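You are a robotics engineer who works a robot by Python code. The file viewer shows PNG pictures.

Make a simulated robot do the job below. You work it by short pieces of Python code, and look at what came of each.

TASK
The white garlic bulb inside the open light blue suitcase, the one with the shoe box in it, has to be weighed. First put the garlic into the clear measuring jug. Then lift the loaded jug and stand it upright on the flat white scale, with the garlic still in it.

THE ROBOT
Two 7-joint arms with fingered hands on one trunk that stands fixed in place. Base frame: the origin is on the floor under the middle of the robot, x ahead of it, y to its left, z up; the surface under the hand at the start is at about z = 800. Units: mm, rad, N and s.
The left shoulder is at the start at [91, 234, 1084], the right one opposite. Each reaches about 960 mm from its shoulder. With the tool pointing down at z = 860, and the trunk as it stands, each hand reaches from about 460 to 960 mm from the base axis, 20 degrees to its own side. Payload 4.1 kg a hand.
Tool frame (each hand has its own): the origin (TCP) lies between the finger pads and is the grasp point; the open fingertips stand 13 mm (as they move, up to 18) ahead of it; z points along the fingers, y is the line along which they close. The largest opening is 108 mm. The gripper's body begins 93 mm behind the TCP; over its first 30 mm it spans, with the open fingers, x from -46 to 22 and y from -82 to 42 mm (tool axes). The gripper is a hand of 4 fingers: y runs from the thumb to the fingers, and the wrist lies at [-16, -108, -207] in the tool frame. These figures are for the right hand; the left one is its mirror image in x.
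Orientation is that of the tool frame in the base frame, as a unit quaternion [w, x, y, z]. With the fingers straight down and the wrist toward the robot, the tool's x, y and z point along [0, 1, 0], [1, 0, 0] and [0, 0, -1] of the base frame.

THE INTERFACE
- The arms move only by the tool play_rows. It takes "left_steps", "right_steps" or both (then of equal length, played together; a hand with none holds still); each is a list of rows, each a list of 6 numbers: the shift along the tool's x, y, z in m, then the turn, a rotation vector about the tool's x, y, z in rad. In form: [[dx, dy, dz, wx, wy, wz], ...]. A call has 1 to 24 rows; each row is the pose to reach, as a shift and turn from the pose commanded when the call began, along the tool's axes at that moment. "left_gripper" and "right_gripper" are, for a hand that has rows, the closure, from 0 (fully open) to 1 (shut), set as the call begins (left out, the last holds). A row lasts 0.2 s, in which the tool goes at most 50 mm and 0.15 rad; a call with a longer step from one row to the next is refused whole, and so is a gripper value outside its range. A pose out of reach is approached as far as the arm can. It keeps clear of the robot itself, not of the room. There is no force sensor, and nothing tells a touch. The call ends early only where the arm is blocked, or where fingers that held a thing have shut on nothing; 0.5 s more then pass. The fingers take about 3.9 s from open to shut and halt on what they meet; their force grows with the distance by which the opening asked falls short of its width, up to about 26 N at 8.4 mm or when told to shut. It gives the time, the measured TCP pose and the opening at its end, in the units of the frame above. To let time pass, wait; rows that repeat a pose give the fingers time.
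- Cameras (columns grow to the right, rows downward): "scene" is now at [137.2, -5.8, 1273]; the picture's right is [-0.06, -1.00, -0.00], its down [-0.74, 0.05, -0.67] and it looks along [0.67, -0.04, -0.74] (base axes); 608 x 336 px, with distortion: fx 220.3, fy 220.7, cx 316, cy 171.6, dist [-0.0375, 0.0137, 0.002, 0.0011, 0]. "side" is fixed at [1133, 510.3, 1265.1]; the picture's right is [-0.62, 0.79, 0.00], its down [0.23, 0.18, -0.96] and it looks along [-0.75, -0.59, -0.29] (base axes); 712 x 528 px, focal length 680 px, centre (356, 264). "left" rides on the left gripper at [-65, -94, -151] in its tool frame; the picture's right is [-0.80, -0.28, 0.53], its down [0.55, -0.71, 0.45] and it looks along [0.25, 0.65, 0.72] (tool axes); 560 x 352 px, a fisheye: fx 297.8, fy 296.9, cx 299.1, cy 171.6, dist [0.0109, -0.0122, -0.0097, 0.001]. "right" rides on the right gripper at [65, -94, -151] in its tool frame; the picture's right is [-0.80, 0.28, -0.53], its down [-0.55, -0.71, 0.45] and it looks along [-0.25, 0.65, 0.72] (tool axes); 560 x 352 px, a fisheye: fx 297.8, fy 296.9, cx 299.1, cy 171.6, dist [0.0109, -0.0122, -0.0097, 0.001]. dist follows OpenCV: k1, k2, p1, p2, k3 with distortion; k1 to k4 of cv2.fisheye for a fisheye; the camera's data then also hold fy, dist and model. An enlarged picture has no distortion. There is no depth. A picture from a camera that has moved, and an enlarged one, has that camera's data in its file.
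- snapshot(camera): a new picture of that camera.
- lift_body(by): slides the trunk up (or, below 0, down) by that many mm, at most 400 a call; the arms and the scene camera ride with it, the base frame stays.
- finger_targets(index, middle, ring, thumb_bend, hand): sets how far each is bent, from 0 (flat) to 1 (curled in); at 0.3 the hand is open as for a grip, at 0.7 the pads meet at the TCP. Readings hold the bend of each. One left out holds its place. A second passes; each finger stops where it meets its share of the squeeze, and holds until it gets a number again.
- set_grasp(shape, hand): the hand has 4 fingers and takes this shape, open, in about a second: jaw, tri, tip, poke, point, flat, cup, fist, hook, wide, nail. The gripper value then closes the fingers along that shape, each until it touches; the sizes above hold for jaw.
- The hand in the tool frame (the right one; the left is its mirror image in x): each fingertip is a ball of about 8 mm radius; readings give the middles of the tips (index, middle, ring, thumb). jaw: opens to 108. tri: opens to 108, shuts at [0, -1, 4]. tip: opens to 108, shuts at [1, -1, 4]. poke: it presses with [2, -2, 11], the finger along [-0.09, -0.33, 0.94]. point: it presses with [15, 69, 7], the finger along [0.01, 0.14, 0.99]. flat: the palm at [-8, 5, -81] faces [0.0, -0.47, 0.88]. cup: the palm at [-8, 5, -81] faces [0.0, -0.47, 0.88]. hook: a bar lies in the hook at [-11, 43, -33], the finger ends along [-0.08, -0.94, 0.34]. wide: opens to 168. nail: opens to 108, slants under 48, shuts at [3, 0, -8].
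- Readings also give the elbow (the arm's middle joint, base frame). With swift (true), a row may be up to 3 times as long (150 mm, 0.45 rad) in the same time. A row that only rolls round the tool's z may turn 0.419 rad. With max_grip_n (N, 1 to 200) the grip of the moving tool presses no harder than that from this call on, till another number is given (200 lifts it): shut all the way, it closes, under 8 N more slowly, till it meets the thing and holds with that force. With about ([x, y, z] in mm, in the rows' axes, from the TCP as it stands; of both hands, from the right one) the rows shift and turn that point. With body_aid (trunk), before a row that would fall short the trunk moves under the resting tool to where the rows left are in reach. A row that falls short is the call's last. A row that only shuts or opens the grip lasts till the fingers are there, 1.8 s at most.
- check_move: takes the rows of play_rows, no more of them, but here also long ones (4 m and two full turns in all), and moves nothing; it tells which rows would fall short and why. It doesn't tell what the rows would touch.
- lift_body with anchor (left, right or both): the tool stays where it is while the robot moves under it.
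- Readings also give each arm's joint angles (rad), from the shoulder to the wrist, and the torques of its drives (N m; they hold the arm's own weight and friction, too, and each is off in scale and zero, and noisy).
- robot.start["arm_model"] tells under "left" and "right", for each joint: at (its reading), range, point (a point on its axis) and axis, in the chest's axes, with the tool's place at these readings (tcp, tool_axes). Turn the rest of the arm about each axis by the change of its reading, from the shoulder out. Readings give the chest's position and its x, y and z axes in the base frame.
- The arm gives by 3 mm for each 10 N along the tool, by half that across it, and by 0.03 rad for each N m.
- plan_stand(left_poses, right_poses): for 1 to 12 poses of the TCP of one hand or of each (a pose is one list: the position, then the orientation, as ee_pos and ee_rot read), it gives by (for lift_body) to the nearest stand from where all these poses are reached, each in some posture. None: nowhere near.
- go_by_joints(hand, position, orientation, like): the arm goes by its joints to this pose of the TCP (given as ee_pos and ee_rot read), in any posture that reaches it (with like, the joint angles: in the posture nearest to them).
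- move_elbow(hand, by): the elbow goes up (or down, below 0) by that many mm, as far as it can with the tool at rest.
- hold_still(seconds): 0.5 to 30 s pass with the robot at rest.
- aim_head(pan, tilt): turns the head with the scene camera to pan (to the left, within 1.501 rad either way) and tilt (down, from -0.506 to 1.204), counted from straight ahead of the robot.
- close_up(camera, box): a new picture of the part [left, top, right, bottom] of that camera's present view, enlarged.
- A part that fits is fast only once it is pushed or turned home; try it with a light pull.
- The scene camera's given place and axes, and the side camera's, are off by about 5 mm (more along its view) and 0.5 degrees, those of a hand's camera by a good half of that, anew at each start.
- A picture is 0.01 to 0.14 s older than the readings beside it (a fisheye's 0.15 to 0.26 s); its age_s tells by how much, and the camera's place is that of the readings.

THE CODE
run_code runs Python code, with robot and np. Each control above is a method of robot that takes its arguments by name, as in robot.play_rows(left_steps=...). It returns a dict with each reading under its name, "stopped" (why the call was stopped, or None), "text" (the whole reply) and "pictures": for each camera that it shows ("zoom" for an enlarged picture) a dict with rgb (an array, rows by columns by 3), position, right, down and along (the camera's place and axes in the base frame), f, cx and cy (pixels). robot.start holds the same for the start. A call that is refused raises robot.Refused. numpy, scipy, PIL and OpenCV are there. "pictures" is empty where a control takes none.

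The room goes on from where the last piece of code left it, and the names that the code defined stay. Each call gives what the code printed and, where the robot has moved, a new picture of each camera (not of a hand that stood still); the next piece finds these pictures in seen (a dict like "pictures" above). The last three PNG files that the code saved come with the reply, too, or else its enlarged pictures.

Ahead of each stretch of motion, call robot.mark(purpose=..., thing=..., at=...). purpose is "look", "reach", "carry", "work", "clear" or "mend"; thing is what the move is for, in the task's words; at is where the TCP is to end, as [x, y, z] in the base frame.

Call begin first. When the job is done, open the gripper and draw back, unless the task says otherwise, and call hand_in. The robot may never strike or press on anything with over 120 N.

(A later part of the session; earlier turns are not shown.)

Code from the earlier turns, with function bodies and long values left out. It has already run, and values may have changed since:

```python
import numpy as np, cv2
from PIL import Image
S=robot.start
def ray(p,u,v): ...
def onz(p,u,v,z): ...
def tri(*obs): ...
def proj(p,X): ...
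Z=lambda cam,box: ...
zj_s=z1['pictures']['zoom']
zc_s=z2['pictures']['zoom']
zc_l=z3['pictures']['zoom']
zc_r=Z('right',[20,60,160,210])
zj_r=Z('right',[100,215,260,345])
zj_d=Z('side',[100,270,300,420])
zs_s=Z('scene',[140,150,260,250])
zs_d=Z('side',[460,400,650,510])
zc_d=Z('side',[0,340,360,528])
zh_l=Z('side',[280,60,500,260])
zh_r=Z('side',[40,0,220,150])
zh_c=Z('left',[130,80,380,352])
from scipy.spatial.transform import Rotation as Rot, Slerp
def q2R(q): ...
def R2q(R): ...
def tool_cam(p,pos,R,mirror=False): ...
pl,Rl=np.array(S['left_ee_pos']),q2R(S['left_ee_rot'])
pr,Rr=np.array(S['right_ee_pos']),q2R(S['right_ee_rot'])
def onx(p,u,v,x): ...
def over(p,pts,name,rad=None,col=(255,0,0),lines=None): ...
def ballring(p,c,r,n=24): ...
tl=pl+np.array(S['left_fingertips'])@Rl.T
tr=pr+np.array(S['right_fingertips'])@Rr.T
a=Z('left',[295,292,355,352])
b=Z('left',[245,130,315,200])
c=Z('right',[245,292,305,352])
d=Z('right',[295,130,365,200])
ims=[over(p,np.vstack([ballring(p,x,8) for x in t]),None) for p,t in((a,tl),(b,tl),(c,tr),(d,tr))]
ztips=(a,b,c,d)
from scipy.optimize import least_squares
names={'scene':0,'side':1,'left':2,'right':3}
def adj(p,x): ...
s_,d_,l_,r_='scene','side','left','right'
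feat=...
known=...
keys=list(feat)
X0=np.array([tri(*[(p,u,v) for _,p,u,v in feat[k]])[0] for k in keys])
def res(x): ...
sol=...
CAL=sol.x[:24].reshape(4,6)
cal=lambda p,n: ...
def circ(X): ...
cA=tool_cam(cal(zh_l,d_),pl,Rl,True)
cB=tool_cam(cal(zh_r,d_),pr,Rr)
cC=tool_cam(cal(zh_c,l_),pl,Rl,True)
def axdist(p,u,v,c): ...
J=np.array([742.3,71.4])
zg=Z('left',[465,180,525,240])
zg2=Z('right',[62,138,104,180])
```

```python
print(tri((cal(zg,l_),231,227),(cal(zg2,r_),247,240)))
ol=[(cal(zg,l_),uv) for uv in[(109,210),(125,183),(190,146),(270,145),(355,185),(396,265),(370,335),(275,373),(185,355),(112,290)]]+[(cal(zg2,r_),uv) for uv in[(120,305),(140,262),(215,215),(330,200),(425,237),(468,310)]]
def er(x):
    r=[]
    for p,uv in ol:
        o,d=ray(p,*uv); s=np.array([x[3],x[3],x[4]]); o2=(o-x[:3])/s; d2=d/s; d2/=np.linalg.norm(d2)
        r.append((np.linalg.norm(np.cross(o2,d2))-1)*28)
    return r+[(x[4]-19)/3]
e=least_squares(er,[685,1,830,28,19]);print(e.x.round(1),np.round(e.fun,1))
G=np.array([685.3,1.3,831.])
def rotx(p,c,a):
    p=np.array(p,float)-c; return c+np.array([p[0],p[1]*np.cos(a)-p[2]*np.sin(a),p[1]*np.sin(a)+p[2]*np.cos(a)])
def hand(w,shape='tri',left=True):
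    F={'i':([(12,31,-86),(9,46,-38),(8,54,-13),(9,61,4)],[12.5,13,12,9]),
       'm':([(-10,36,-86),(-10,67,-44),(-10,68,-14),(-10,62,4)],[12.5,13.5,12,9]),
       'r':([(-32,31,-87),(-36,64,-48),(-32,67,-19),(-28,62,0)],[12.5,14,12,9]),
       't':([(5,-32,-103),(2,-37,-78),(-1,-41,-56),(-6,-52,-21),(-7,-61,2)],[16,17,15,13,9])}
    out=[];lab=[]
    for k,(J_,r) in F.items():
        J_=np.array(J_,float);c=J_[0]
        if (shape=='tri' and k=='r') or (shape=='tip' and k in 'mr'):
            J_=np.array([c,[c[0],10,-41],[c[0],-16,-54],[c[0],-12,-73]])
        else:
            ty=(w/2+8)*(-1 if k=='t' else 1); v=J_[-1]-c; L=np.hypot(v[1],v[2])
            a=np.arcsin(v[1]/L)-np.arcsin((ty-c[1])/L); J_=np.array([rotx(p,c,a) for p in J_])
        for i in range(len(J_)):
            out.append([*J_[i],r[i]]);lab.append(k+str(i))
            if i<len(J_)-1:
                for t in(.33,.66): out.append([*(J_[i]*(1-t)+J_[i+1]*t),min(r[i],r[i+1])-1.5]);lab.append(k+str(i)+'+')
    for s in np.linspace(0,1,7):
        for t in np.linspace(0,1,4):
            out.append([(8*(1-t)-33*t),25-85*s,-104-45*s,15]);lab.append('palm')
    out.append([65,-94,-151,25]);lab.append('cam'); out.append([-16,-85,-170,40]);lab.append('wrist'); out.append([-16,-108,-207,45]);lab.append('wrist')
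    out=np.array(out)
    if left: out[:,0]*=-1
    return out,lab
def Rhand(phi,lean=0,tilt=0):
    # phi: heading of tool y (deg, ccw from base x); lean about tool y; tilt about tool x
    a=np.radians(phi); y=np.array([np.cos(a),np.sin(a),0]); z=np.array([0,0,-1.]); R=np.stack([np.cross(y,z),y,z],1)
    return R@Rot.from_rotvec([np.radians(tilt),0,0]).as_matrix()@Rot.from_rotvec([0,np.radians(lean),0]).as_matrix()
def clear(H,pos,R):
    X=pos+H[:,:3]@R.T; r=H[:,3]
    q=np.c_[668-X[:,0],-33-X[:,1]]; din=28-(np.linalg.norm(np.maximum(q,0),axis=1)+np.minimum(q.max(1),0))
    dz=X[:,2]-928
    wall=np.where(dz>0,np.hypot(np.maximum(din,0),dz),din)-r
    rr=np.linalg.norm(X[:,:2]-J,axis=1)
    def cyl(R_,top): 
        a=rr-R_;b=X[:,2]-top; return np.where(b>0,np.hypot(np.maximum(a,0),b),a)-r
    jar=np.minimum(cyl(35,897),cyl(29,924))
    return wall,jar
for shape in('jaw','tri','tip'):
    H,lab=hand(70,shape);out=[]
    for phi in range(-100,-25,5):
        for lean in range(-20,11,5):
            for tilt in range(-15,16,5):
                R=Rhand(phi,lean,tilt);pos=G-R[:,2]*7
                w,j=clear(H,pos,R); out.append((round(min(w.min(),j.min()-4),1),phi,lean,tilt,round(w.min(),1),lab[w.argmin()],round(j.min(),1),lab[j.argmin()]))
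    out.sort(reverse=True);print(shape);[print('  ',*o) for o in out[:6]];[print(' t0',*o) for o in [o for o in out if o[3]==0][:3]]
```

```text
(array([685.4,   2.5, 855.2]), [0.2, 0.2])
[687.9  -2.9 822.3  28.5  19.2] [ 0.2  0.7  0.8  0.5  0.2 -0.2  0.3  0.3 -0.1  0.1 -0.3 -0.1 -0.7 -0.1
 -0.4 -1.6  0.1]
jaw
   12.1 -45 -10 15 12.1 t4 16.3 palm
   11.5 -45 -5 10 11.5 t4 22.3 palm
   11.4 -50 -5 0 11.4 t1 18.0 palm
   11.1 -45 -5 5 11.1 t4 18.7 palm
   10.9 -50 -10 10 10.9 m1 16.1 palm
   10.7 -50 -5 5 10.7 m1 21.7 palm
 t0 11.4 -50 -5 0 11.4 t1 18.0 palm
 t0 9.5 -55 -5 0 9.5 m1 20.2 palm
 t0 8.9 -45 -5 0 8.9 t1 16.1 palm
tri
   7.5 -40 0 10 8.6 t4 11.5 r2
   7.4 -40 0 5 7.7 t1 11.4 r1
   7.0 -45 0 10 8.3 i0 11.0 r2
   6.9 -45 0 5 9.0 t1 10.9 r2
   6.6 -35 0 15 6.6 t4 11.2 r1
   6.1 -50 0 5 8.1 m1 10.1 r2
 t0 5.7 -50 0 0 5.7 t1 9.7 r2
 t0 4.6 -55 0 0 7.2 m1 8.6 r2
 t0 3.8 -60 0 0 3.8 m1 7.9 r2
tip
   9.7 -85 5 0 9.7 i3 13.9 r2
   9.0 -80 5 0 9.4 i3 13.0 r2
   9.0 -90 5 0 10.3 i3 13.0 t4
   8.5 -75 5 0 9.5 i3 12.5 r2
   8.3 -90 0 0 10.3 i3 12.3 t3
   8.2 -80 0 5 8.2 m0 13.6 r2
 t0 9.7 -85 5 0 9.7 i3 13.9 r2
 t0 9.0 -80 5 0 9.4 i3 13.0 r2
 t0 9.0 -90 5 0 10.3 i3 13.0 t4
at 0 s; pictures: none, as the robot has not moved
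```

```python
from scipy.optimize import minimize
JUG=np.array([582.3,-258.5])
def jugclear(H,pos,R):
    X=pos+H[:,:3]@R.T; r=H[:,3]; rr=np.linalg.norm(X[:,:2]-JUG,axis=1)
    rin=46+(57.3-46)*(np.minimum(X[:,2],946)-800)/146
    a=rin-rr;b=X[:,2]-946
    return np.where(b>0,np.hypot(a,b),a)-r
for shape in('jaw','tri','tip'):
    H,lab=hand(66,shape)
    for z in(925,910,895,880,865):
        f=lambda x:-jugclear(H,np.r_[JUG+x[:2],z],Rhand(-85,x[2],x[3])).min()
        best=min((minimize(f,x0,method='Nelder-Mead',options=dict(initial_simplex=np.array(x0)+np.vstack([np.zeros(4),5*np.eye(4)]))) for x0 in([0,0,0,0],[-5,5,5,5],[5,0,-5,-5])),key=lambda s:s.fun)
        print(shape,z,best.x.round(0),round(-best.fun,1))
def pose(h,r): return np.array(r[h+'_ee_pos']),q2R(r[h+'_ee_rot'])
def row(p0,R0,p,R): return list(R0.T@(np.array(p)-p0)/1000)+list(Rot.from_matrix(R0.T@R).as_rotvec())
for phi,lean in((-85,5),(-50,-5)):
    R=Rhand(phi,lean,0)
    rows=[row(pl,Rl,p,R) for p in([686,0,980],[686,0,833],[686,0,990],[582,-258,1000],[582,-258,880])]
    print(robot.check_move(left_steps=rows)['text'])
zo=Z('scene',[390,60,608,230])
```

```text
jaw 925 [ -3.  -0.  10. -20.] 1.8
jaw 910 [-12.   3.  17.  -6.] -1.4
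jaw 895 [-8.  5. 12. -5.] -4.1
jaw 880 [-17.   5.   3.  -4.] -5.5
jaw 865 [-19.   5.  -0.  -3.] -7.8
tri 925 [ -3.  -0.   8. -20.] 1.8
tri 910 [ -7.   2.   4. -13.] -0.5
tri 895 [-4.  5.  3. -8.] -2.6
tri 880 [-8.  6. -2. -6.] -4.2
tri 865 [-9.  6. -4. -5.] -6.0
tip 925 [ 1. -0.  2.  5.] 4.7
tip 910 [ 1. -0.  2.  5.] 3.5
tip 895 [ 1. -0.  2.  5.] 2.4
tip 880 [ 1. -0.  2.  5.] 1.2
tip 865 [ 1. -0.  5.  5.] 0.0
every row is in reach
left fingertips at the last pose, as now bent (base frame): [[577.0, -319.0, 876.0], [596.0, -318.0, 878.0], [613.0, -317.0, 883.0], [582.0, -196.0, 879.0]]
every row is in reach
left fingertips at the last pose, as now bent (base frame): [[612.0, -310.0, 878.0], [627.0, -299.0, 876.0], [641.0, -287.0, 878.0], [546.0, -206.0, 878.0]]
at 0 s; pictures: scene, side, 022_zoom.png
```

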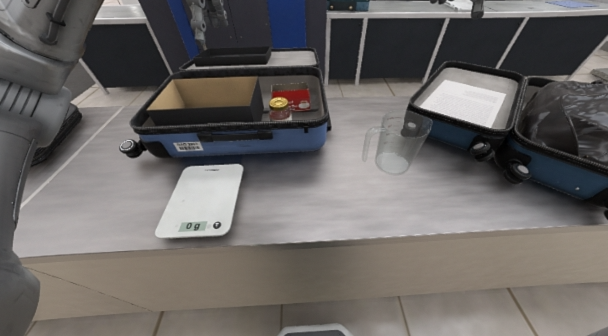

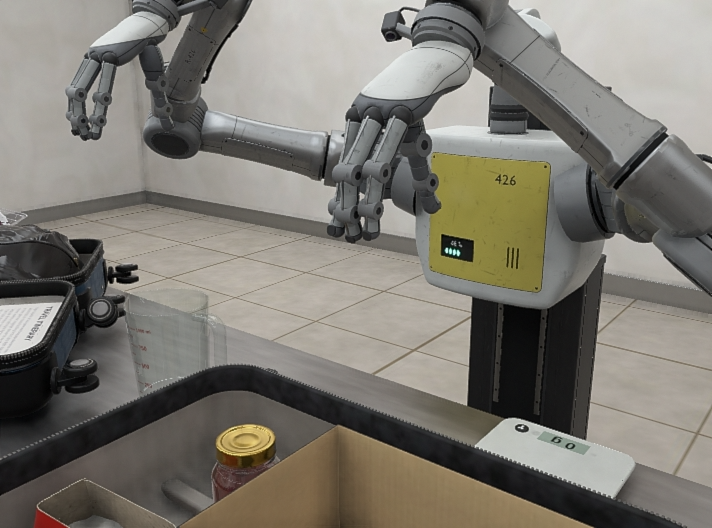

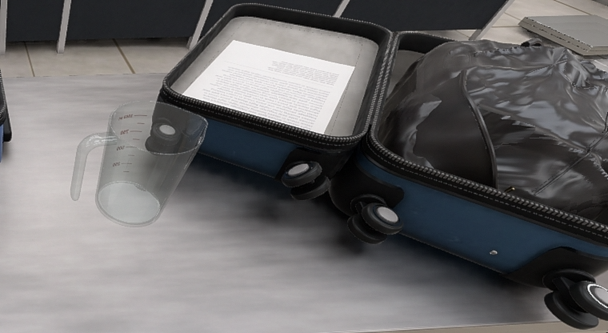

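```python
from scipy.interpolate import PchipInterpolator
CMD={'left':(pl.copy(),Rl.copy()),'right':(pr.copy(),Rr.copy())}
def bez(P,t):
    P=[np.array(p,float) for p in P]
    while len(P)>1: P=[a*(1-t)+b*t for a,b in zip(P[:-1],P[1:])]
    return P[0]
def ease(n,a=.3):
    t=(np.arange(n)+.5)/n; v=np.minimum(1,np.minimum(t,1-t)/a); return np.cumsum(v)/v.sum()
def path(h,ctrl,R1=None,n=10,rs=(0,1),start=None):
    p0,R0=start or CMD[h]; R1=R0 if R1 is None else R1
    ts=np.linspace(0,1,200); C=np.array([bez([p0]+list(ctrl),t) for t in ts]); L=np.r_[0,np.cumsum(np.linalg.norm(np.diff(C,axis=0),axis=1)+1e-9)]
    w=Rot.from_matrix(R0.T@R1).as_rotvec(); out=[]
    for s in ease(n):
        p=np.array([np.interp(s*L[-1],L,C[:,i]) for i in range(3)]); k=np.clip((s-rs[0])/(rs[1]-rs[0]),0,1)
        out.append((p,R0@Rot.from_rotvec(w*k).as_matrix()))
    return out
def rows_of(h,poses): return [[float(v) for v in row(*CMD[h],p,R)] for p,R in poses]
def steps(h,poses):
    a=[CMD[h]]+poses
    return round(max(np.linalg.norm(b[0]-c[0]) for b,c in zip(a,a[1:])),1),round(max(Rot.from_matrix(b[1].T@c[1]).magnitude() for b,c in zip(a,a[1:])),3)
def play(left=None,right=None,**kw):
    global last
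    a={}
    if left: a['left_steps']=rows_of('left',left)
    if right: a['right_steps']=rows_of('right',right)
    r=robot.play_rows(**a,**kw); last=r
    for h,ps in(('left',left),('right',right)):
        if ps:
            CMD[h]=ps[-1]; p,R=pose(h,r)
            print(h,'pos',p,'err',(p-ps[-1][0]).round(1),'rot err',Rot.from_matrix(ps[-1][1].T@R).as_rotvec().round(3),'w',r[h+'_grip_width'],'\n tips',r[h+'_fingertips'],'bend',r[h+'_bend'],'\n q',r[h+'_joint angles'],'elbow',r[h+'_elbow'])
    print('stopped',r['stopped'],'t',r['time_s'],'chest',r.get('chest position'))
    if r['stopped']: print(r['text'])
    return r
RG=Rhand(-85,3,0)
pre=np.array([686,-1,960.])
ps=path('left',[[686,-1,1060],pre],RG,n=15,rs=(0,.97))
print(steps('left',ps)); c=robot.check_move(left_steps=rows_of('left',ps))['text'];print(c)
if c.startswith('every'):
    robot.mark(purpose='reach',thing='white garlic bulb',at=[686,-1,834])
    r=robot.set_grasp(shape='tip',hand='left'); print(r['left_fingertips'])
    r=play(left=ps,left_gripper=0.32)
```

```text
(np.float64(25.3), 0.145)
every row is in reach
left fingertips at the last pose, as now bent (base frame): [[681.0, -62.0, 957.0], [700.0, -61.0, 958.0], [718.0, -60.0, 963.0], [687.0, 61.0, 959.0]]
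[[0.1, 61.2, 3.2], [10.7, -3.5, -45.8], [27.7, -6.8, -56.8], [7.0, -61.2, 2.0]]
left pos [ 6.847e+02 -3.000e-01  9.600e+02] err [-1.3  0.7  0. ] rot err [-0.    -0.     0.003] w 75.8 
 tips [[-0.5, 44.4, 3.7], [10.4, -4.1, -51.0], [26.5, -8.1, -58.8], [5.5, -43.7, 2.8]] bend [0.42, 0.93, 0.95, 0.41] 
 q [1.3, 0.572, -0.707, 1.553, 1.552, -1.429, -0.354] elbow [456.0, 336.6, 1031.7]
stopped None t 5.0 chest [4.2, -1.3, 1065.8]
at 5 s; pictures: scene, left, side
```

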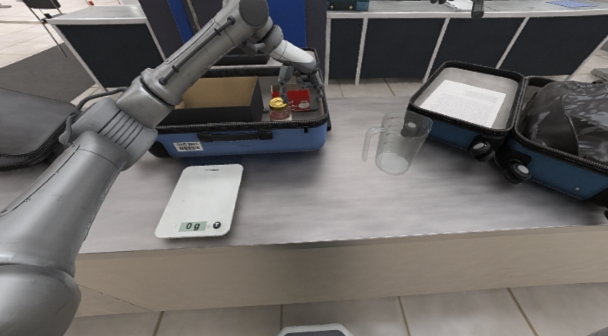

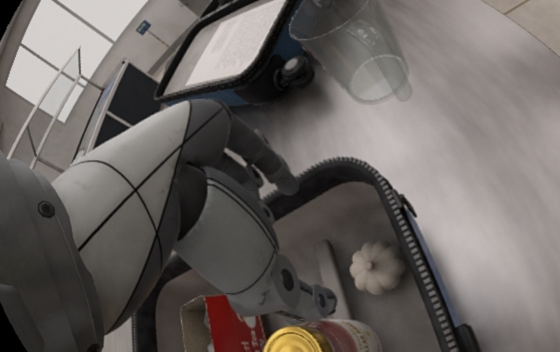

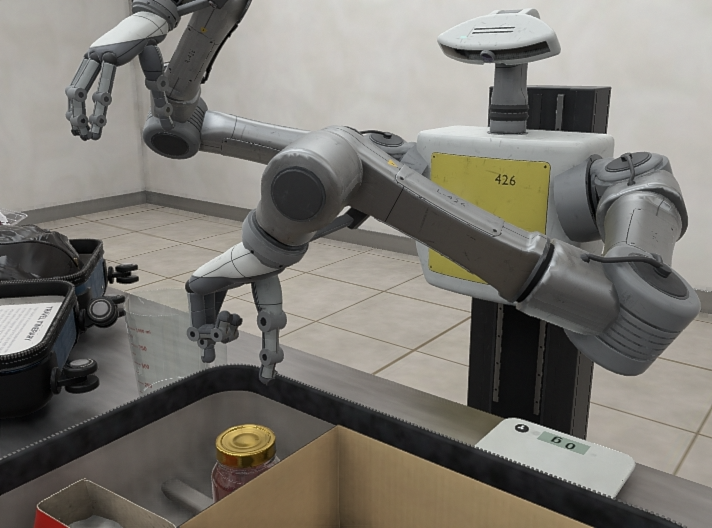

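```python
np.set_printoptions(suppress=True)
r1=last
zg3=Z('left',[300,190,440,330]); zh2=Z('side',[150,240,350,400]); zh3=Z('scene',[255,40,345,130])
```

```text
at 5 s; pictures: 028_zoom.png, 029_zoom.png, 030_zoom.png
```

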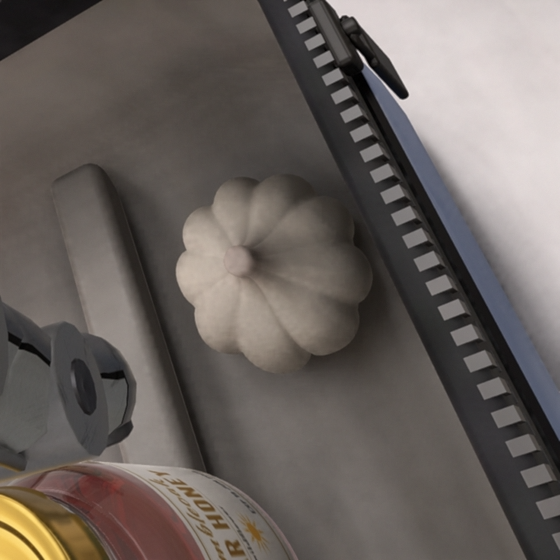

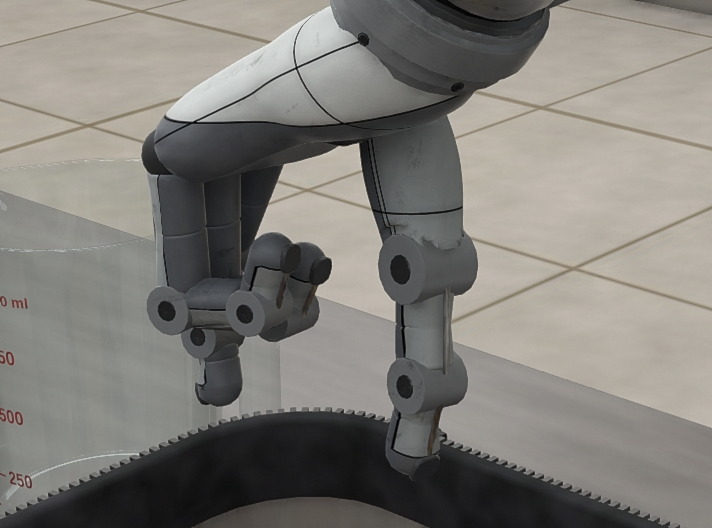

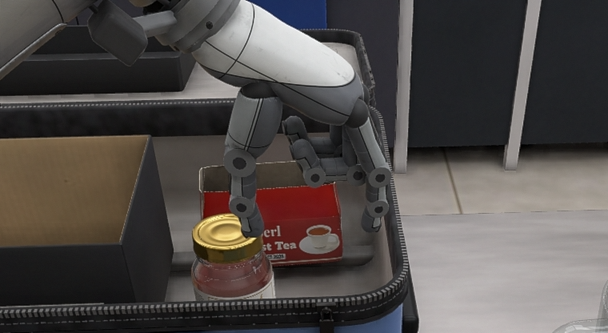

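```python
p1,R1=pose('left',r1)
cD=tool_cam(cal(zh2,d_),p1,R1); cS=tool_cam(cal(zh3,s_),p1,R1)
T=np.array(r1['left_fingertips'])
print(proj(cD,T).round(0),proj(cS,T).round(0))
print('ring PIP cap',onx(cD,166,310,42),'DIP cap',onx(cD,245,313,38))
print('mid DIP cap',onx(cS,314,177,1),'mid PIP cap',onx(cS,356,175,0),'mid DIP low',onx(cD,280,342,20))
print('idx PIP',onx(cS,379,177,-17),'DIP',onx(cS,378,209,-13))
print('thumb MCP',onx(cS,239,163,-11),onx(cD,400,269,13),'IP',onx(cS,241,206,-7),onx(cD,404,387,14))
print('stem',tri((cal(zg,l_),231,227),(cal(zg2,r_),247,240),(cal(zg3,l_),237,261)))
ol3=[(cal(zg3,l_),uv) for uv in[(176,268),(187,218),(228,180),(290,175),(340,202),(372,270),(345,345),(278,373),(205,340)]]
ol0=ol[:16]
ol=ol0[:10]+ol3; e=least_squares(er,[685,1,830,28,19]);print(e.x.round(1),np.round(e.fun,1))
ol=ol0+ol3; e=least_squares(er,[685,1,830,28,19]);print(e.x.round(1),np.round(e.fun,1))
for z in(822,826,830): print(z,circ([onz(p,*uv,z) for p,uv in ol3]),circ([onz(p,*uv,z) for p,uv in ol0[:10]]))
print('grooves',[round(float(np.degrees(np.arctan2(*(onz(cal(zg3,l_),*uv,e.x[2])-e.x[:3])[[1,0]])))) for uv in[(186,249),(212,207),(259,181),(315,196),(355,243),(360,303),(311,355),(241,353),(194,305)]])
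print('rail',[onz(cal(zg3,l_),*uv,822).round(0) for uv in[(52,190),(100,175),(185,460)]],[onz(cal(zg3,l_),205,470,z).round(0) for z in(805,810,815)])
```

```text
[[218. 387.]
 [300. 270.]
 [273. 262.]
 [407. 453.]] [[370. 223.]
 [301. 151.]
 [293. 129.]
 [253. 226.]]
ring PIP cap [ 42.  23. -41.] DIP cap [ 38.  -7. -45.]
mid DIP cap [  1.   3. -36.] mid PIP cap [  0.  34. -36.] mid DIP low [ 20.  -4. -30.]
idx PIP [-17.  48. -43.] DIP [-13.  48. -15.]
thumb MCP [-11. -48. -57.] [ 13. -48. -61.] IP [ -7. -51. -22.] [ 14. -50. -24.]
stem (array([685. ,   2.2, 856.1]), [0.6, 0.2, 0.5])
[688.1  -3.5 821.3  28.7  19.5] [ 0.4  0.7  0.6  0.1 -0.3 -0.7 -0.1  0.2  0.1  0.4 -0.4  0.2  0.1 -0.1
  0.4  0.6 -0.4 -1.  -0.9  0.2]
[687.6  -3.1 822.7  28.5  19.7] [ 0.6  1.   0.9  0.3 -0.1 -0.6 -0.   0.2  0.1  0.5 -0.3 -0.1 -0.7  0.1
 -0.2 -1.4 -0.2  0.3  0.2 -0.1  0.5  0.6 -0.3 -0.8 -0.7  0.2]
822 (array([687.9,  -4.1]), np.float64(29.1)) (array([688.5,  -3.2]), np.float64(29.2))
826 (array([686.7,  -2.9]), np.float64(28.7)) (array([687.4,  -2.3]), np.float64(29.0))
830 (array([685.5,  -1.7]), np.float64(28.3)) (array([686.3,  -1.3]), np.float64(28.7))
grooves [-35, -69, -107, -147, 174, 139, 95, 47, 1]
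rail [array([750., -58., 822.]), array([731., -54., 822.]), array([731.,  35., 822.])] [array([734.,  36., 805.]), array([732.,  37., 810.]), array([730.,  38., 815.])]
at 5 s; pictures: none, as the robot has not moved
```

```python
def chain(name,J_,r,out,lab):
    J_=np.array(J_,float)
    for i in range(len(J_)):
        out.append([*J_[i],r[i]]);lab.append(name+str(i))
        if i<len(J_)-1:
            for t in(.25,.5,.75): out.append([*(J_[i]*(1-t)+J_[i+1]*t),min(r[i],r[i+1])]);lab.append(name+str(i)+'+')
def cylp(name,c,r,hw,out,lab):
    for s in(-1,1):
        for a in np.linspace(0,2*np.pi,12,endpoint=False): out.append([c[0]+s*hw,c[1]+r*np.cos(a),c[2]+r*np.sin(a),0]);lab.append(name)
def tiphand(t):  # t: half distance between tip centres, left hand
    d=t-44;o=[];l=[]
    I=[(-12,31,-86),(-7,47.5+.4*d,-41),(-3.5,48+.75*d,-14),(-.5,44.4+d,3.7)]; chain('i',I,[12,9.5,8.5,8],o,l);cylp('iP',I[1],10,10,o,l);cylp('iD',I[2],9.3,9.5,o,l)
    M=[(10,36,-86),(10.5,35,-36),(10.5,3,-36),(10.4,-4,-51)];chain('m',M,[12,9.5,8.5,8],o,l);cylp('mP',M[1],10,10,o,l);cylp('mD',M[2],9.3,9.5,o,l)
    Rr_=[(33,31,-87),(32,24,-39),(28.5,-6,-43),(26.5,-8,-59)];chain('r',Rr_,[12,9.5,8.5,8],o,l);cylp('rP',Rr_[1],10,10,o,l);cylp('rD',Rr_[2],9.3,9.5,o,l)
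    T_=[(-4,-34,-103),(-2,-41+.3*d,-80),(1,-48+.5*d,-58),(3.5,-50.5+.75*d,-22),(5.5,-43.7-d,2.8)]
    T_=[(-4,-34,-103),(-2,-41-.2*d,-80),(1,-48-.4*d,-58),(3.5,-50.5-.75*d,-22),(5.5,-43.7-d,2.8)]
    chain('t',T_,[14,16,12,9.5,9],o,l);cylp('tM',T_[2],12,12,o,l);cylp('tI',T_[3],10.5,10.5,o,l)
    for s in np.linspace(0,1,7):
        for u in np.linspace(0,1,4): o.append([-(8*(1-u)-33*u),25-85*s,-104-45*s,15]);l.append('palm')
    return np.array(o),l
G=np.array([687.3,-2.7,826.])
for t in(44,42.5):
    H,lab=tiphand(t);out=[]
    for phi in range(-95,-45,5):
        for lean in range(-8,9,2):
            for tilt in range(-10,5,2):
                R=Rhand(phi,lean,tilt);pos=G-R@np.array([2.5,.35,3.3])
                w,j=np.min([clear(H,pos+[0,0,dz],R) for dz in range(0,110,10)],axis=0); out.append((round(min(w.min(),j.min()-3),1),phi,lean,tilt,round(w.min(),1),lab[w.argmin()],round(j.min(),1),lab[j.argmin()]))
    out.sort(reverse=True);print(t);[print('  ',*o) for o in out[:8]]
```

```text
44
   5.4 -55 -8 -4 5.4 iD 8.6 palm
   5.2 -90 0 -10 5.2 iD 9.5 tI
   5.1 -60 -6 -10 5.8 iD 8.1 palm
   5.1 -90 2 -10 5.1 iD 10.3 tI
   5.0 -90 4 -10 5.0 iD 11.2 tI
   4.9 -60 -6 -8 4.9 iD 9.5 palm
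   4.9 -90 6 -10 4.9 iD 12.1 tI
   4.8 -55 -8 -2 4.8 iD 10.0 palm
42.5
   6.3 -90 0 -10 6.3 iD 9.7 tI
   6.2 -90 2 -10 6.2 iD 10.6 tI
   6.1 -90 4 -10 6.1 iD 11.4 tI
   6.0 -90 6 -10 6.0 iD 12.3 tI
   5.9 -60 -6 -8 5.9 iD 9.5 palm
   5.9 -90 8 -10 5.9 iD 13.0 tI
   5.7 -55 -8 -2 5.7 iD 10.0 palm
   5.6 -55 -8 -4 6.4 iD 8.6 palm
at 5 s; pictures: none, as the robot has not moved
```

```python
RG=Rhand(-84,2,-7)
pg=G+np.array([0,1,0])-RG@np.array([2.5,.35,3.3])
H,lab=tiphand(42.5)
err=np.array([-1.3,.7,0])
ps=path('left',[pg-err+[0,0,90],pg-err],RG,n=12,rs=(0,.35))
print(pg,steps('left',ps),[tuple(round(float(a.min()),1) for a in clear(H,p+err,R)) for p,R in ps])
robot.mark(purpose='reach',thing='white garlic bulb',at=pg.round(0).tolist())
r=play(left=ps,left_gripper=0.35)
zg4=Z('left',[230,140,400,340]); zh4=Z('side',[130,360,360,528])
```

```text
[684.62345912  -1.23856487 829.14415434] (np.float64(15.5), 0.041) [(23.9, 37.0), (19.2, 32.6), (12.7, 27.4), (8.8, 25.2), (5.3, 20.6), (4.7, 17.9), (4.6, 16.9), (4.6, 16.9), (4.6, 16.9), (4.5, 16.9), (4.5, 16.9), (4.5, 16.9)]
left pos [684.8  -1.4 829.7] err [-1.1  0.5  0.6] rot err [ 0.008 -0.001  0.003] w 74.8 
 tips [[0.5, 42.7, 4.5], [10.4, -4.1, -51.0], [27.6, -7.8, -60.1], [5.3, -43.8, 2.9]] bend [0.44, 0.93, 0.95, 0.41] 
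 q [1.051, 0.543, -0.73, 1.583, 1.447, -1.229, -0.468] elbow [427.0, 354.3, 938.5]
stopped None t 7.8 chest [4.2, -1.2, 1065.8]
at 8 s; pictures: scene, left, side, 032_zoom.png, 033_zoom.png
```

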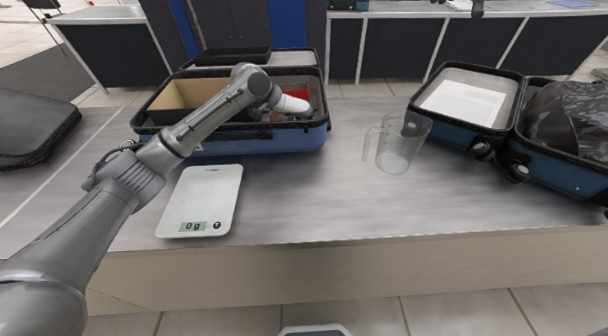

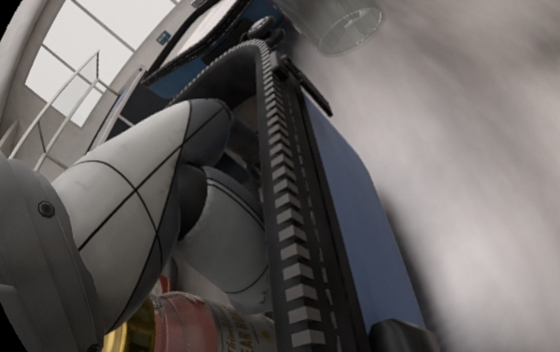

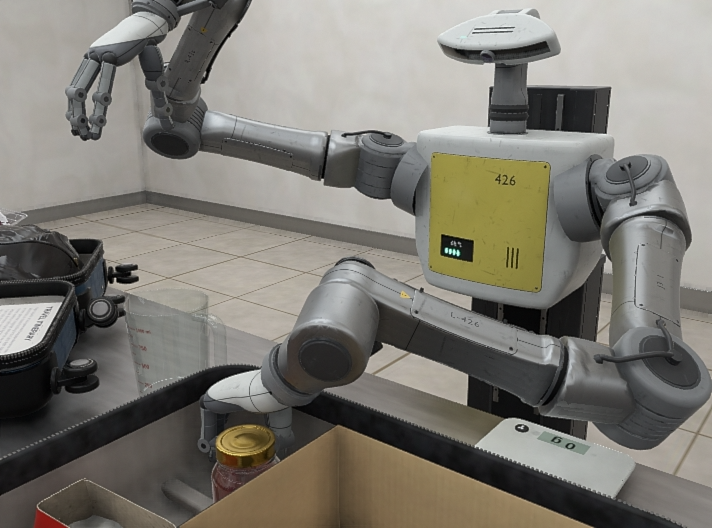

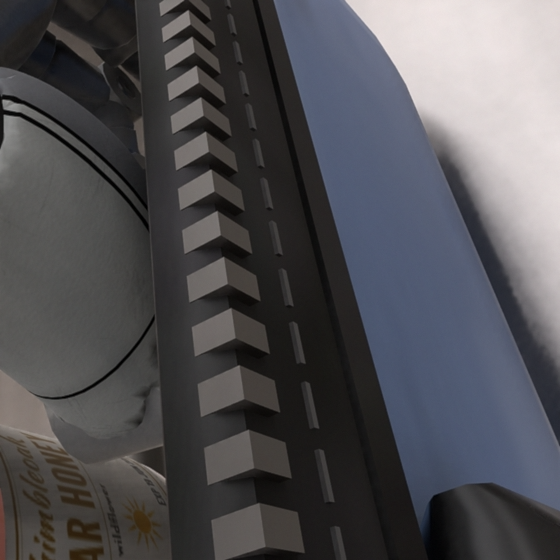

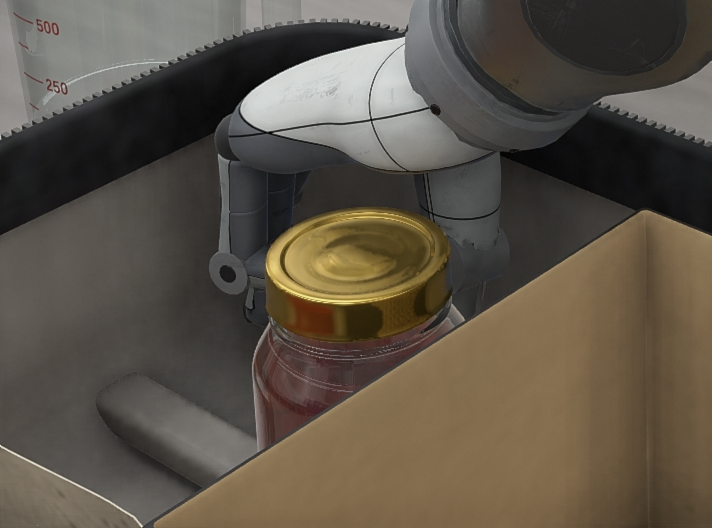

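```python
r=play(left=[CMD['left']],left_gripper=1.0,max_grip_n=10)
print(r['text'])
```

```text
left pos [684.6  -1.5 830. ] err [-1.3  0.4  0.9] rot err [ 0.008 -0.001  0.003] w 46.7 
 tips [[-0.1, 25.1, 3.1], [8.7, -3.6, -56.0], [27.2, -6.3, -64.6], [4.7, -38.2, 2.8]] bend [0.57, 0.96, 0.98, 0.49] 
 q [1.051, 0.543, -0.73, 1.585, 1.447, -1.229, -0.468] elbow [427.0, 354.3, 938.5]
stopped None t 9.9 chest [4.2, -1.2, 1065.8]
time_s: 9.9
left_ee_pos: [684.6, -1.5, 830.0]
left_ee_rot: [0.056, 0.997, 0.052, 0.02]
left_grip_width: 46.7
left_shape: tip
left_bend: [0.57, 0.96, 0.98, 0.49]
left_fingertips: [[-0.1, 25.1, 3.1], [8.7, -3.6, -56.0], [27.2, -6.3, -64.6], [4.7, -38.2, 2.8]]
left_joint angles: [1.051, 0.543, -0.73, 1.585, 1.447, -1.229, -0.468]
left_joint torques: [26.96, 5.2, 8.43, 5.07, -0.53, 0.45, 0.23]
left_elbow: [427.0, 354.3, 938.5]
right_ee_pos: [598.4, -278.7, 1189.0]
right_ee_rot: [-0.001, 0.707, 0.707, -0.001]
right_grip_width: 108.0
right_shape: jaw
right_bend: [0.3, 0.3, 0.3, 0.3]
right_fingertips: [[8.5, 61.1, 4.2], [-10.1, 61.9, 4.0], [-27.7, 62.2, 0.5], [-6.8, -60.5, 2.6]]
right_joint angles: [1.459, 1.194, -0.541, 1.97, 1.429, -1.894, 1.005]
right_joint torques: [21.33, 3.65, 6.09, -2.12, -1.9, 0.55, 0.18]
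right_elbow: [348.9, -509.2, 1170.6]
left joints allow a turn about the tool's z of: [2.443, -2.094]
trunk travel left (down, up): [-573.0, 367.0]
chest position: [4.2, -1.2, 1065.8]
chest axes: [[1.0, 0.0, -0.0046], [0.0, 1.0, 0.0008], [0.0046, -0.0008, 1.0]]
head pan, tilt: [-0.063, 0.827]
at 10 s; pictures: scene, left, side
```

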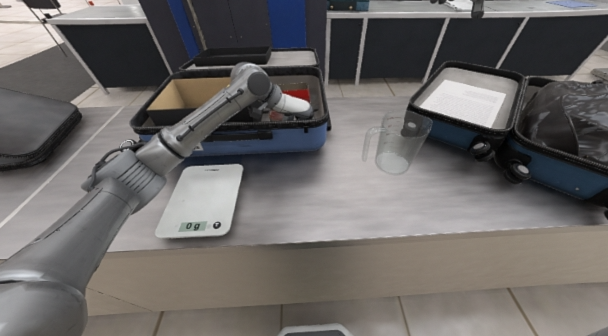

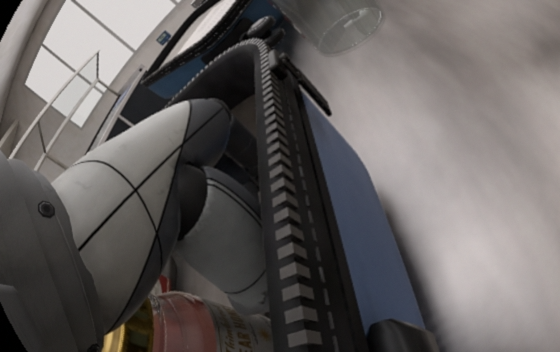

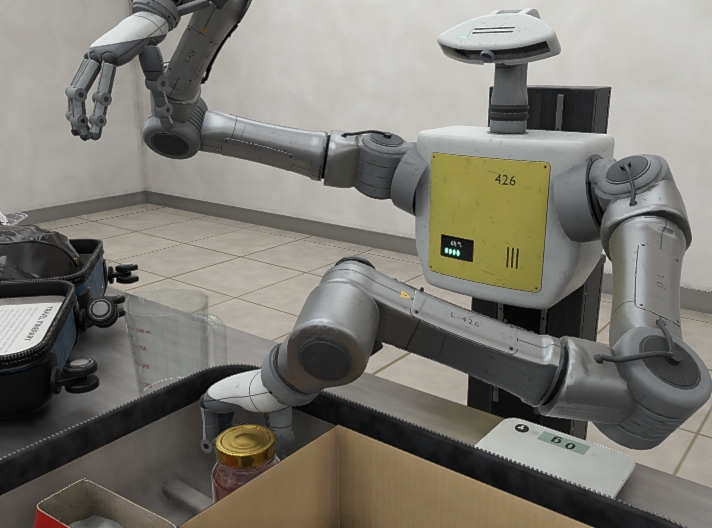

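```python
robot.mark(purpose='carry',thing='white garlic bulb',at=[582,-262,885])
p0,R0=CMD['left']
r=play(left=path('left',[p0+[0,0,135]],n=10))
r2=r
zg5=Z('left',[230,140,400,340]); zh5=Z('side',[150,240,350,400]); zh6=Z('scene',[255,40,345,130])
```

```text
left pos [683.8  -0.  890.1] err [ -2.1   1.9 -74. ] rot err [0.004 0.003 0.003] w 19.1 
 tips [[-1.2, 12.6, 4.1], [8.8, -4.9, -53.6], [27.1, -6.9, -61.7], [1.5, -23.7, 3.1]] bend [0.66, 0.95, 0.97, 0.59] 
 q [1.131, 0.565, -0.688, 1.6, 1.497, -1.295, -0.412] elbow [437.5, 352.4, 970.2]
stopped stopped in row 5 (left hand): the held thing left the tool; the commanded pose is now the measured one t 11.2 chest [4.0, -1.3, 1065.8]
time_s: 11.2
left_ee_pos: [683.8, -0.0, 890.1]
left_ee_rot: [0.058, 0.997, 0.052, 0.022]
left_grip_width: 19.1
left_shape: tip
left_bend: [0.66, 0.95, 0.97, 0.59]
left_fingertips: [[-1.2, 12.6, 4.1], [8.8, -4.9, -53.6], [27.1, -6.9, -61.7], [1.5, -23.7, 3.1]]
left_joint angles: [1.131, 0.565, -0.688, 1.6, 1.497, -1.295, -0.412]
left_joint torques: [27.14, 4.97, 8.31, 3.95, -0.38, 0.39, 0.19]
left_elbow: [437.5, 352.4, 970.2]
right_ee_pos: [598.2, -278.8, 1189.1]
right_ee_rot: [-0.001, 0.707, 0.707, -0.001]
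right_grip_width: 108.0
right_shape: jaw
right_bend: [0.3, 0.3, 0.3, 0.3]
right_fingertips: [[8.5, 61.1, 4.2], [-10.1, 61.9, 4.0], [-27.7, 62.2, 0.5], [-6.8, -60.5, 2.6]]
right_joint angles: [1.459, 1.194, -0.541, 1.97, 1.429, -1.894, 1.005]
right_joint torques: [21.45, 3.56, 6.17, -2.36, -1.94, 0.54, 0.17]
right_elbow: [348.9, -509.2, 1170.6]
left joints allow a turn about the tool's z of: [1.571, -3.316]
trunk travel left (down, up): [-573.0, 367.0]
chest position: [4.0, -1.3, 1065.8]
chest axes: [[1.0, 0.0, -0.0044], [0.0, 1.0, 0.0009], [0.0044, -0.0009, 1.0]]
head pan, tilt: [-0.063, 0.827]
stopped in row 5 (left hand): the held thing left the tool; the commanded pose is now the measured one
at 12 s; pictures: scene, left, side, 038_zoom.png, 039_zoom.png, 040_zoom.png
```

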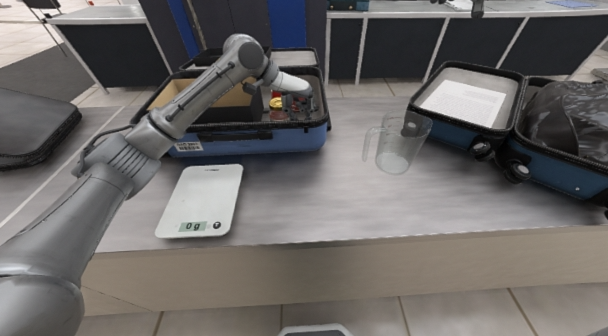

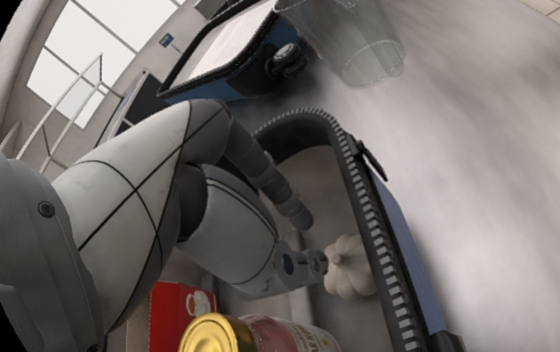

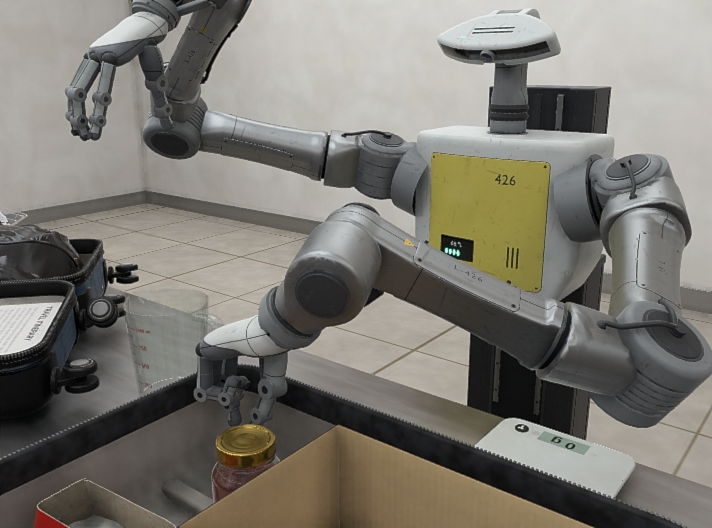

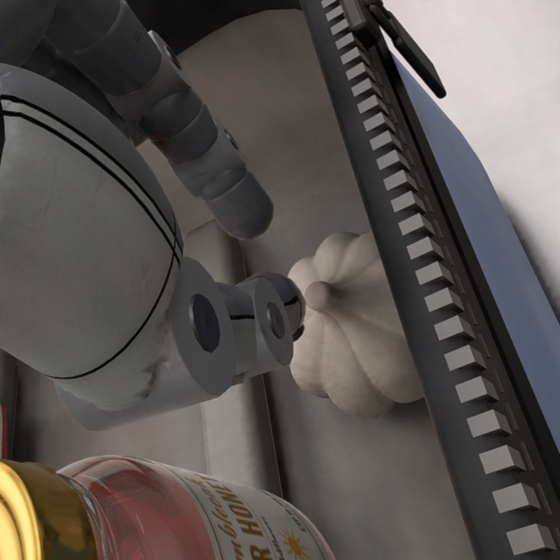

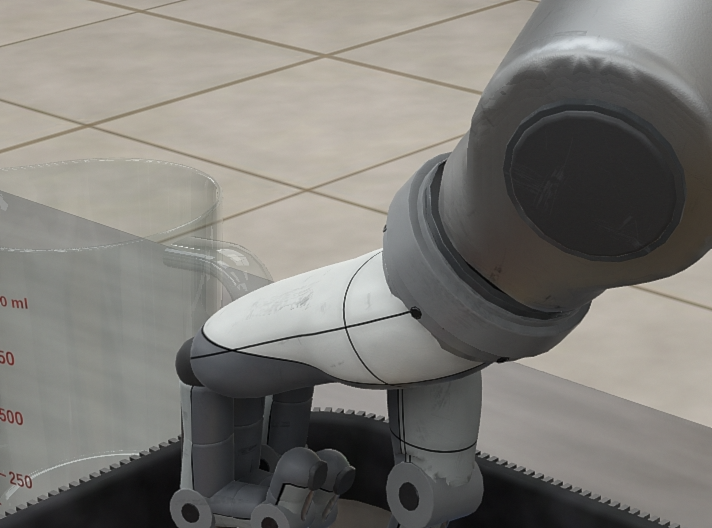

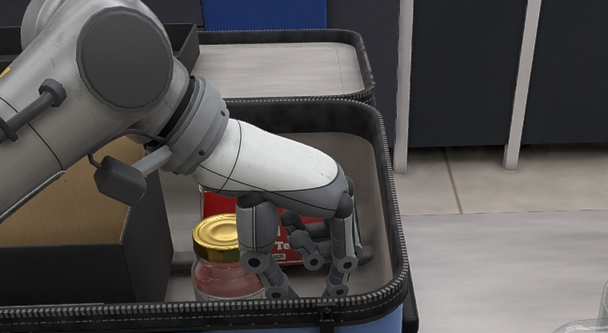

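```python
CMD['left']=pose('left',r2)
for z in(854,856,858): print('stem',onz(cal(zg5,l_),318,296,z).round(1))
o5=[(290,270),(330,236),(350,232),(296,380),(312,394),(345,411),(370,417),(410,402)]
for z in(818,822,826,830): print(z,circ([onz(cal(zg5,l_),*uv,z) for uv in o5]))
# groove notches seen in two earlier views -> height of the widest part
gA=[(227,153),(303,176),(371,226),(374,303),(313,349),(232,359),(148,312),(117,237),(156,176)]
gB=[(186,249),(212,207),(259,181),(315,196),(355,243),(360,303),(311,355),(241,353),(194,305)]
ang=lambda p,uv: round(float(np.degrees(np.arctan2(*(onz(p,*uv,823)-[687.6,-3,823])[[1,0]]))))
print([ang(cal(zg,l_),uv) for uv in gA],[ang(cal(zg3,l_),uv) for uv in gB])
for a in gA:
    b=min(gB,key=lambda uv:abs((ang(cal(zg3,l_),uv)-ang(cal(zg,l_),a)+180)%360-180)); X,e_=tri((cal(zg,l_),*a),(cal(zg3,l_),*b)); print(X,e_,np.linalg.norm(X[:2]-[687.6,-3]).round(1))
zg6=Z('left',[305,220,395,310])
im=(255*(zg6['rgb']/255.)**.6).astype(np.uint8);Image.fromarray(im).save('g6.png')
```

```text
stem [682.    4.9 854. ]
stem [681.   6. 856.]
stem [680.1   7.1 858. ]
818 (array([686.3,  -3.5]), np.float64(30.2))
822 (array([684.6,  -1.6]), np.float64(29.6))
826 (array([683. ,   0.4]), np.float64(29.0))
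830 (array([681.3,   2.4]), np.float64(28.4))
[-31, -66, -106, -150, 172, 136, 93, 46, 4] [-36, -69, -107, -147, 174, 140, 95, 47, 1]
[706.7 -14.7 833.2] [0.9, 0.9] 22.4
[692.7 -21.4 837.5] [0.6, 0.6] 19.1
[679.  -26.4 827.4] [0.4, 0.4] 24.9
[663.3 -13.1 833.6] [0.3, 0.3] 26.3
[657.7   5.3 842.5] [0.6, 0.6] 31.0
[662.9  19.6 843.9] [0.7, 0.7] 33.5
[689.3  19.6 810.4] [0.5, 0.5] 22.7
[706.3  14.2 818.5] [0.7, 0.7] 25.4
[711.8  -0.5 828. ] [0.8, 0.8] 24.3
at 12 s; pictures: g6.png
```

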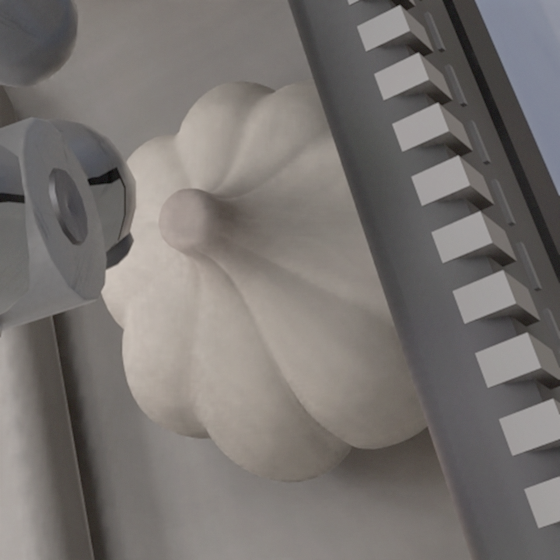

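```python
def gam(p,g=.5,k=1.0): return np.clip(255*k*(p['rgb']/255.)**g,0,255).astype(np.uint8)
def stretch(p,lo,hi): return np.clip((p['rgb'].astype(float)-lo)*255/(hi-lo),0,255).astype(np.uint8)
zr_d=Z('side',[145,455,235,522]); zr_l=Z('left',[270,280,340,345]); zr_s=Z('scene',[300,100,330,122])
Image.fromarray(stretch(zr_d,20,110)).save('a.png');Image.fromarray(stretch(zr_l,20,150)).save('b.png');Image.fromarray(stretch(zg3,20,170)).resize((1120,1120),Image.LANCZOS).save('c.png')
```

```text
at 12 s; pictures: a.png, b.png, c.png
```

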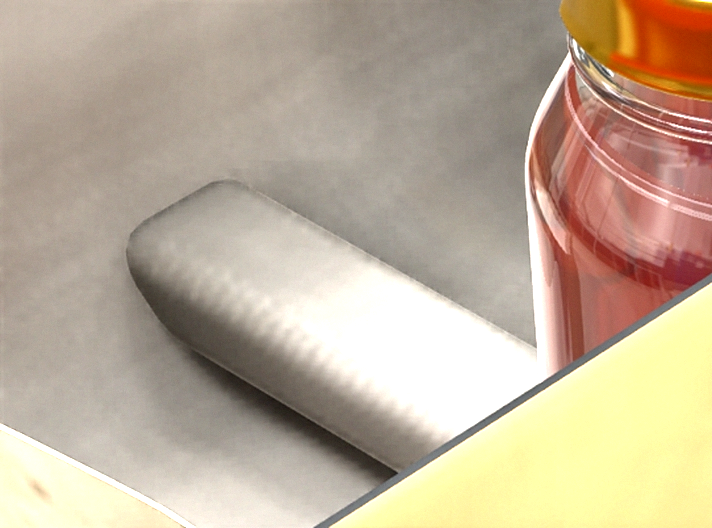

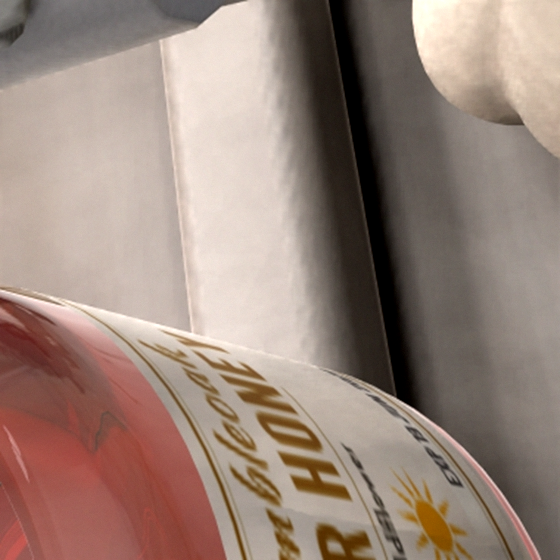

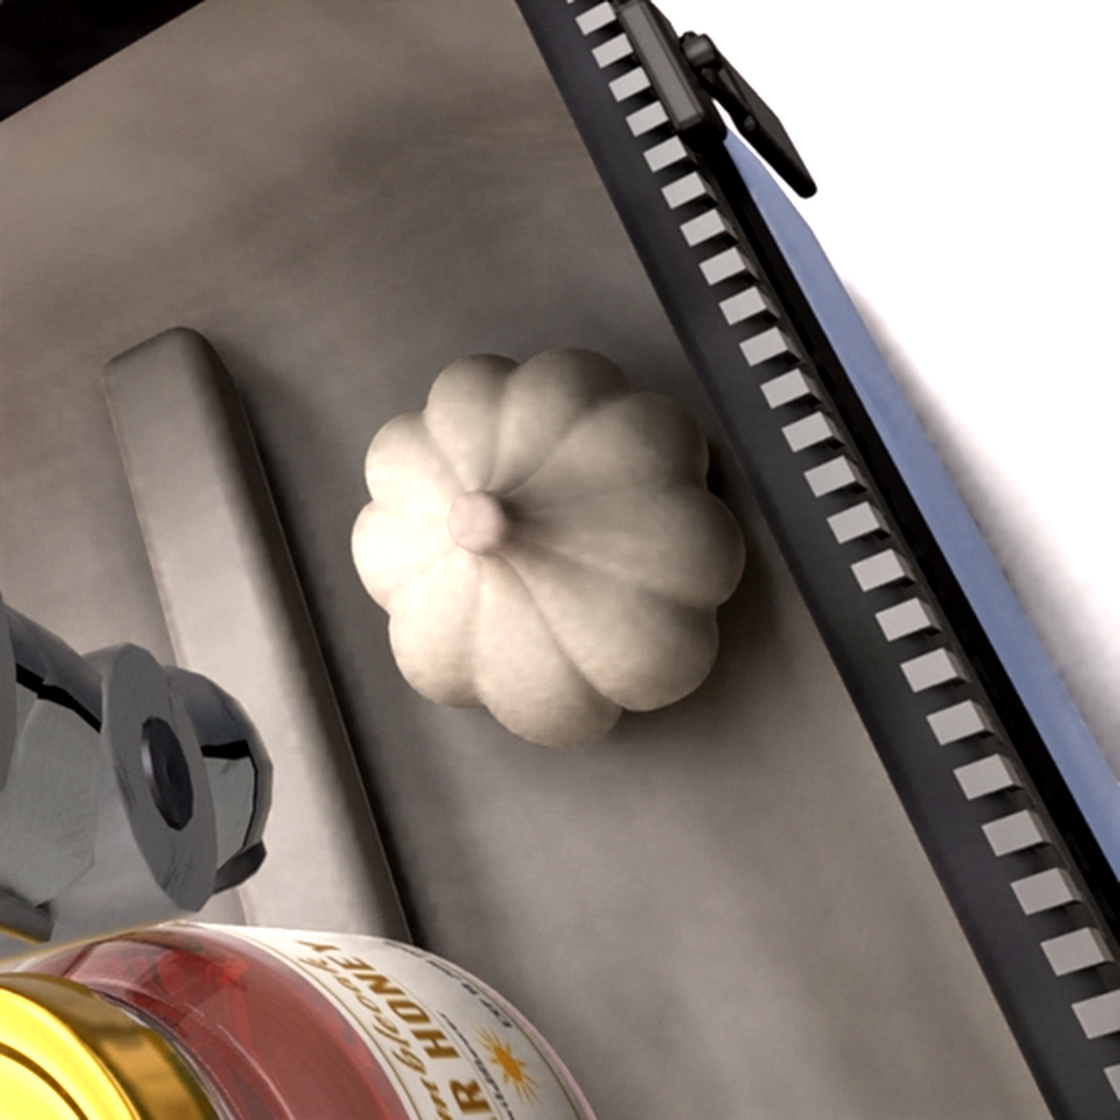

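```python
obs=[(cal(zr_d,d_),450,300,'nt'),(cal(zr_d,d_),350,440,'fb'),(cal(zr_l,l_),178,200,'ft'),(cal(zr_l,l_),364,200,'nb'),(cal(zg3,l_),75,280,'ft'),(cal(zg3,l_),169,350,'nb'),(cal(zg,l_),150,104,'nb'),(cal(zg,l_),100,42,'ft')]
for rc in(3,5):
    def rr(x):
        x0,x1,zt,zf=x;out=[]
        for p,u,v,k in obs:
            o,d=ray(p,u,v);d2=d[[0,2]]/np.linalg.norm(d[[0,2]]);n=np.array([-d2[1],d2[0]])
            c=np.array([x0+rc if k[0]=='n' else x1-rc, zt-rc if k[1]=='t' else zf+rc])
            out.append((c-o[[0,2]])@n-(rc if k[0]=='n' else -rc))
        return out
    s=least_squares(rr,[730,752,822,808]);print(rc,s.x.round(1),np.round(s.fun,1))
```

```text
3 [733.1 751.8 820.2 804.2] [ 0.4  0.7  2.3  2.8 -0.9  0.5 -3.4 -1.8]
5 [732.8 752.  821.1 803.2] [ 0.4  0.7  2.3  2.8 -0.9  0.5 -3.4 -1.8]
at 12 s; pictures: none, as the robot has not moved
```

```python
zc_d2=Z('side',[0,340,360,528]); zc_s2=Z('scene',[250,70,340,150])
def shift(a,b,box):
    x0,y0,x1,y1=box;g=lambda p:cv2.cvtColor(p['rgb'],cv2.COLOR_RGB2GRAY).astype(np.float32)
    A,B=g(a),g(b);m=15;X0=max(0,x0-m);Y0=max(0,y0-m);c=cv2.matchTemplate(B[Y0:y1+m,X0:x1+m],A[y0:y1,x0:x1],cv2.TM_CCOEFF_NORMED);_,v,_,l=cv2.minMaxLoc(c);return l[0]+X0-x0,l[1]+Y0-y0,round(v,2)
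print(shift(zc_d,zc_d2,(425,330,545,405)),shift(zc_d,zc_d2,(65,420,200,500)),shift(zc_d,zc_d2,(620,310,695,370)),shift(zc_d,zc_d2,(310,420,400,490)),shift(zc_d,zc_d2,(165,65,240,135)))
print(shift(zc_s,zc_s2,(335,215,370,270)),shift(zc_s,zc_s2,(140,245,225,300)))
Image.fromarray(np.vstack([gam(zc_d,.7),gam(zc_d2,.7)])).save('a.png');Image.fromarray(np.vstack([gam(zc_s,.7),gam(zc_s2,.7)])).save('b.png')
```

```text
(0, 0, 0.72) (0, 0, 1.0) (0, 0, 0.98) (0, 0, 1.0) (0, 0, 1.0)
(0, 0, 0.96) (0, 0, 0.99)
at 12 s; pictures: a.png, b.png
```

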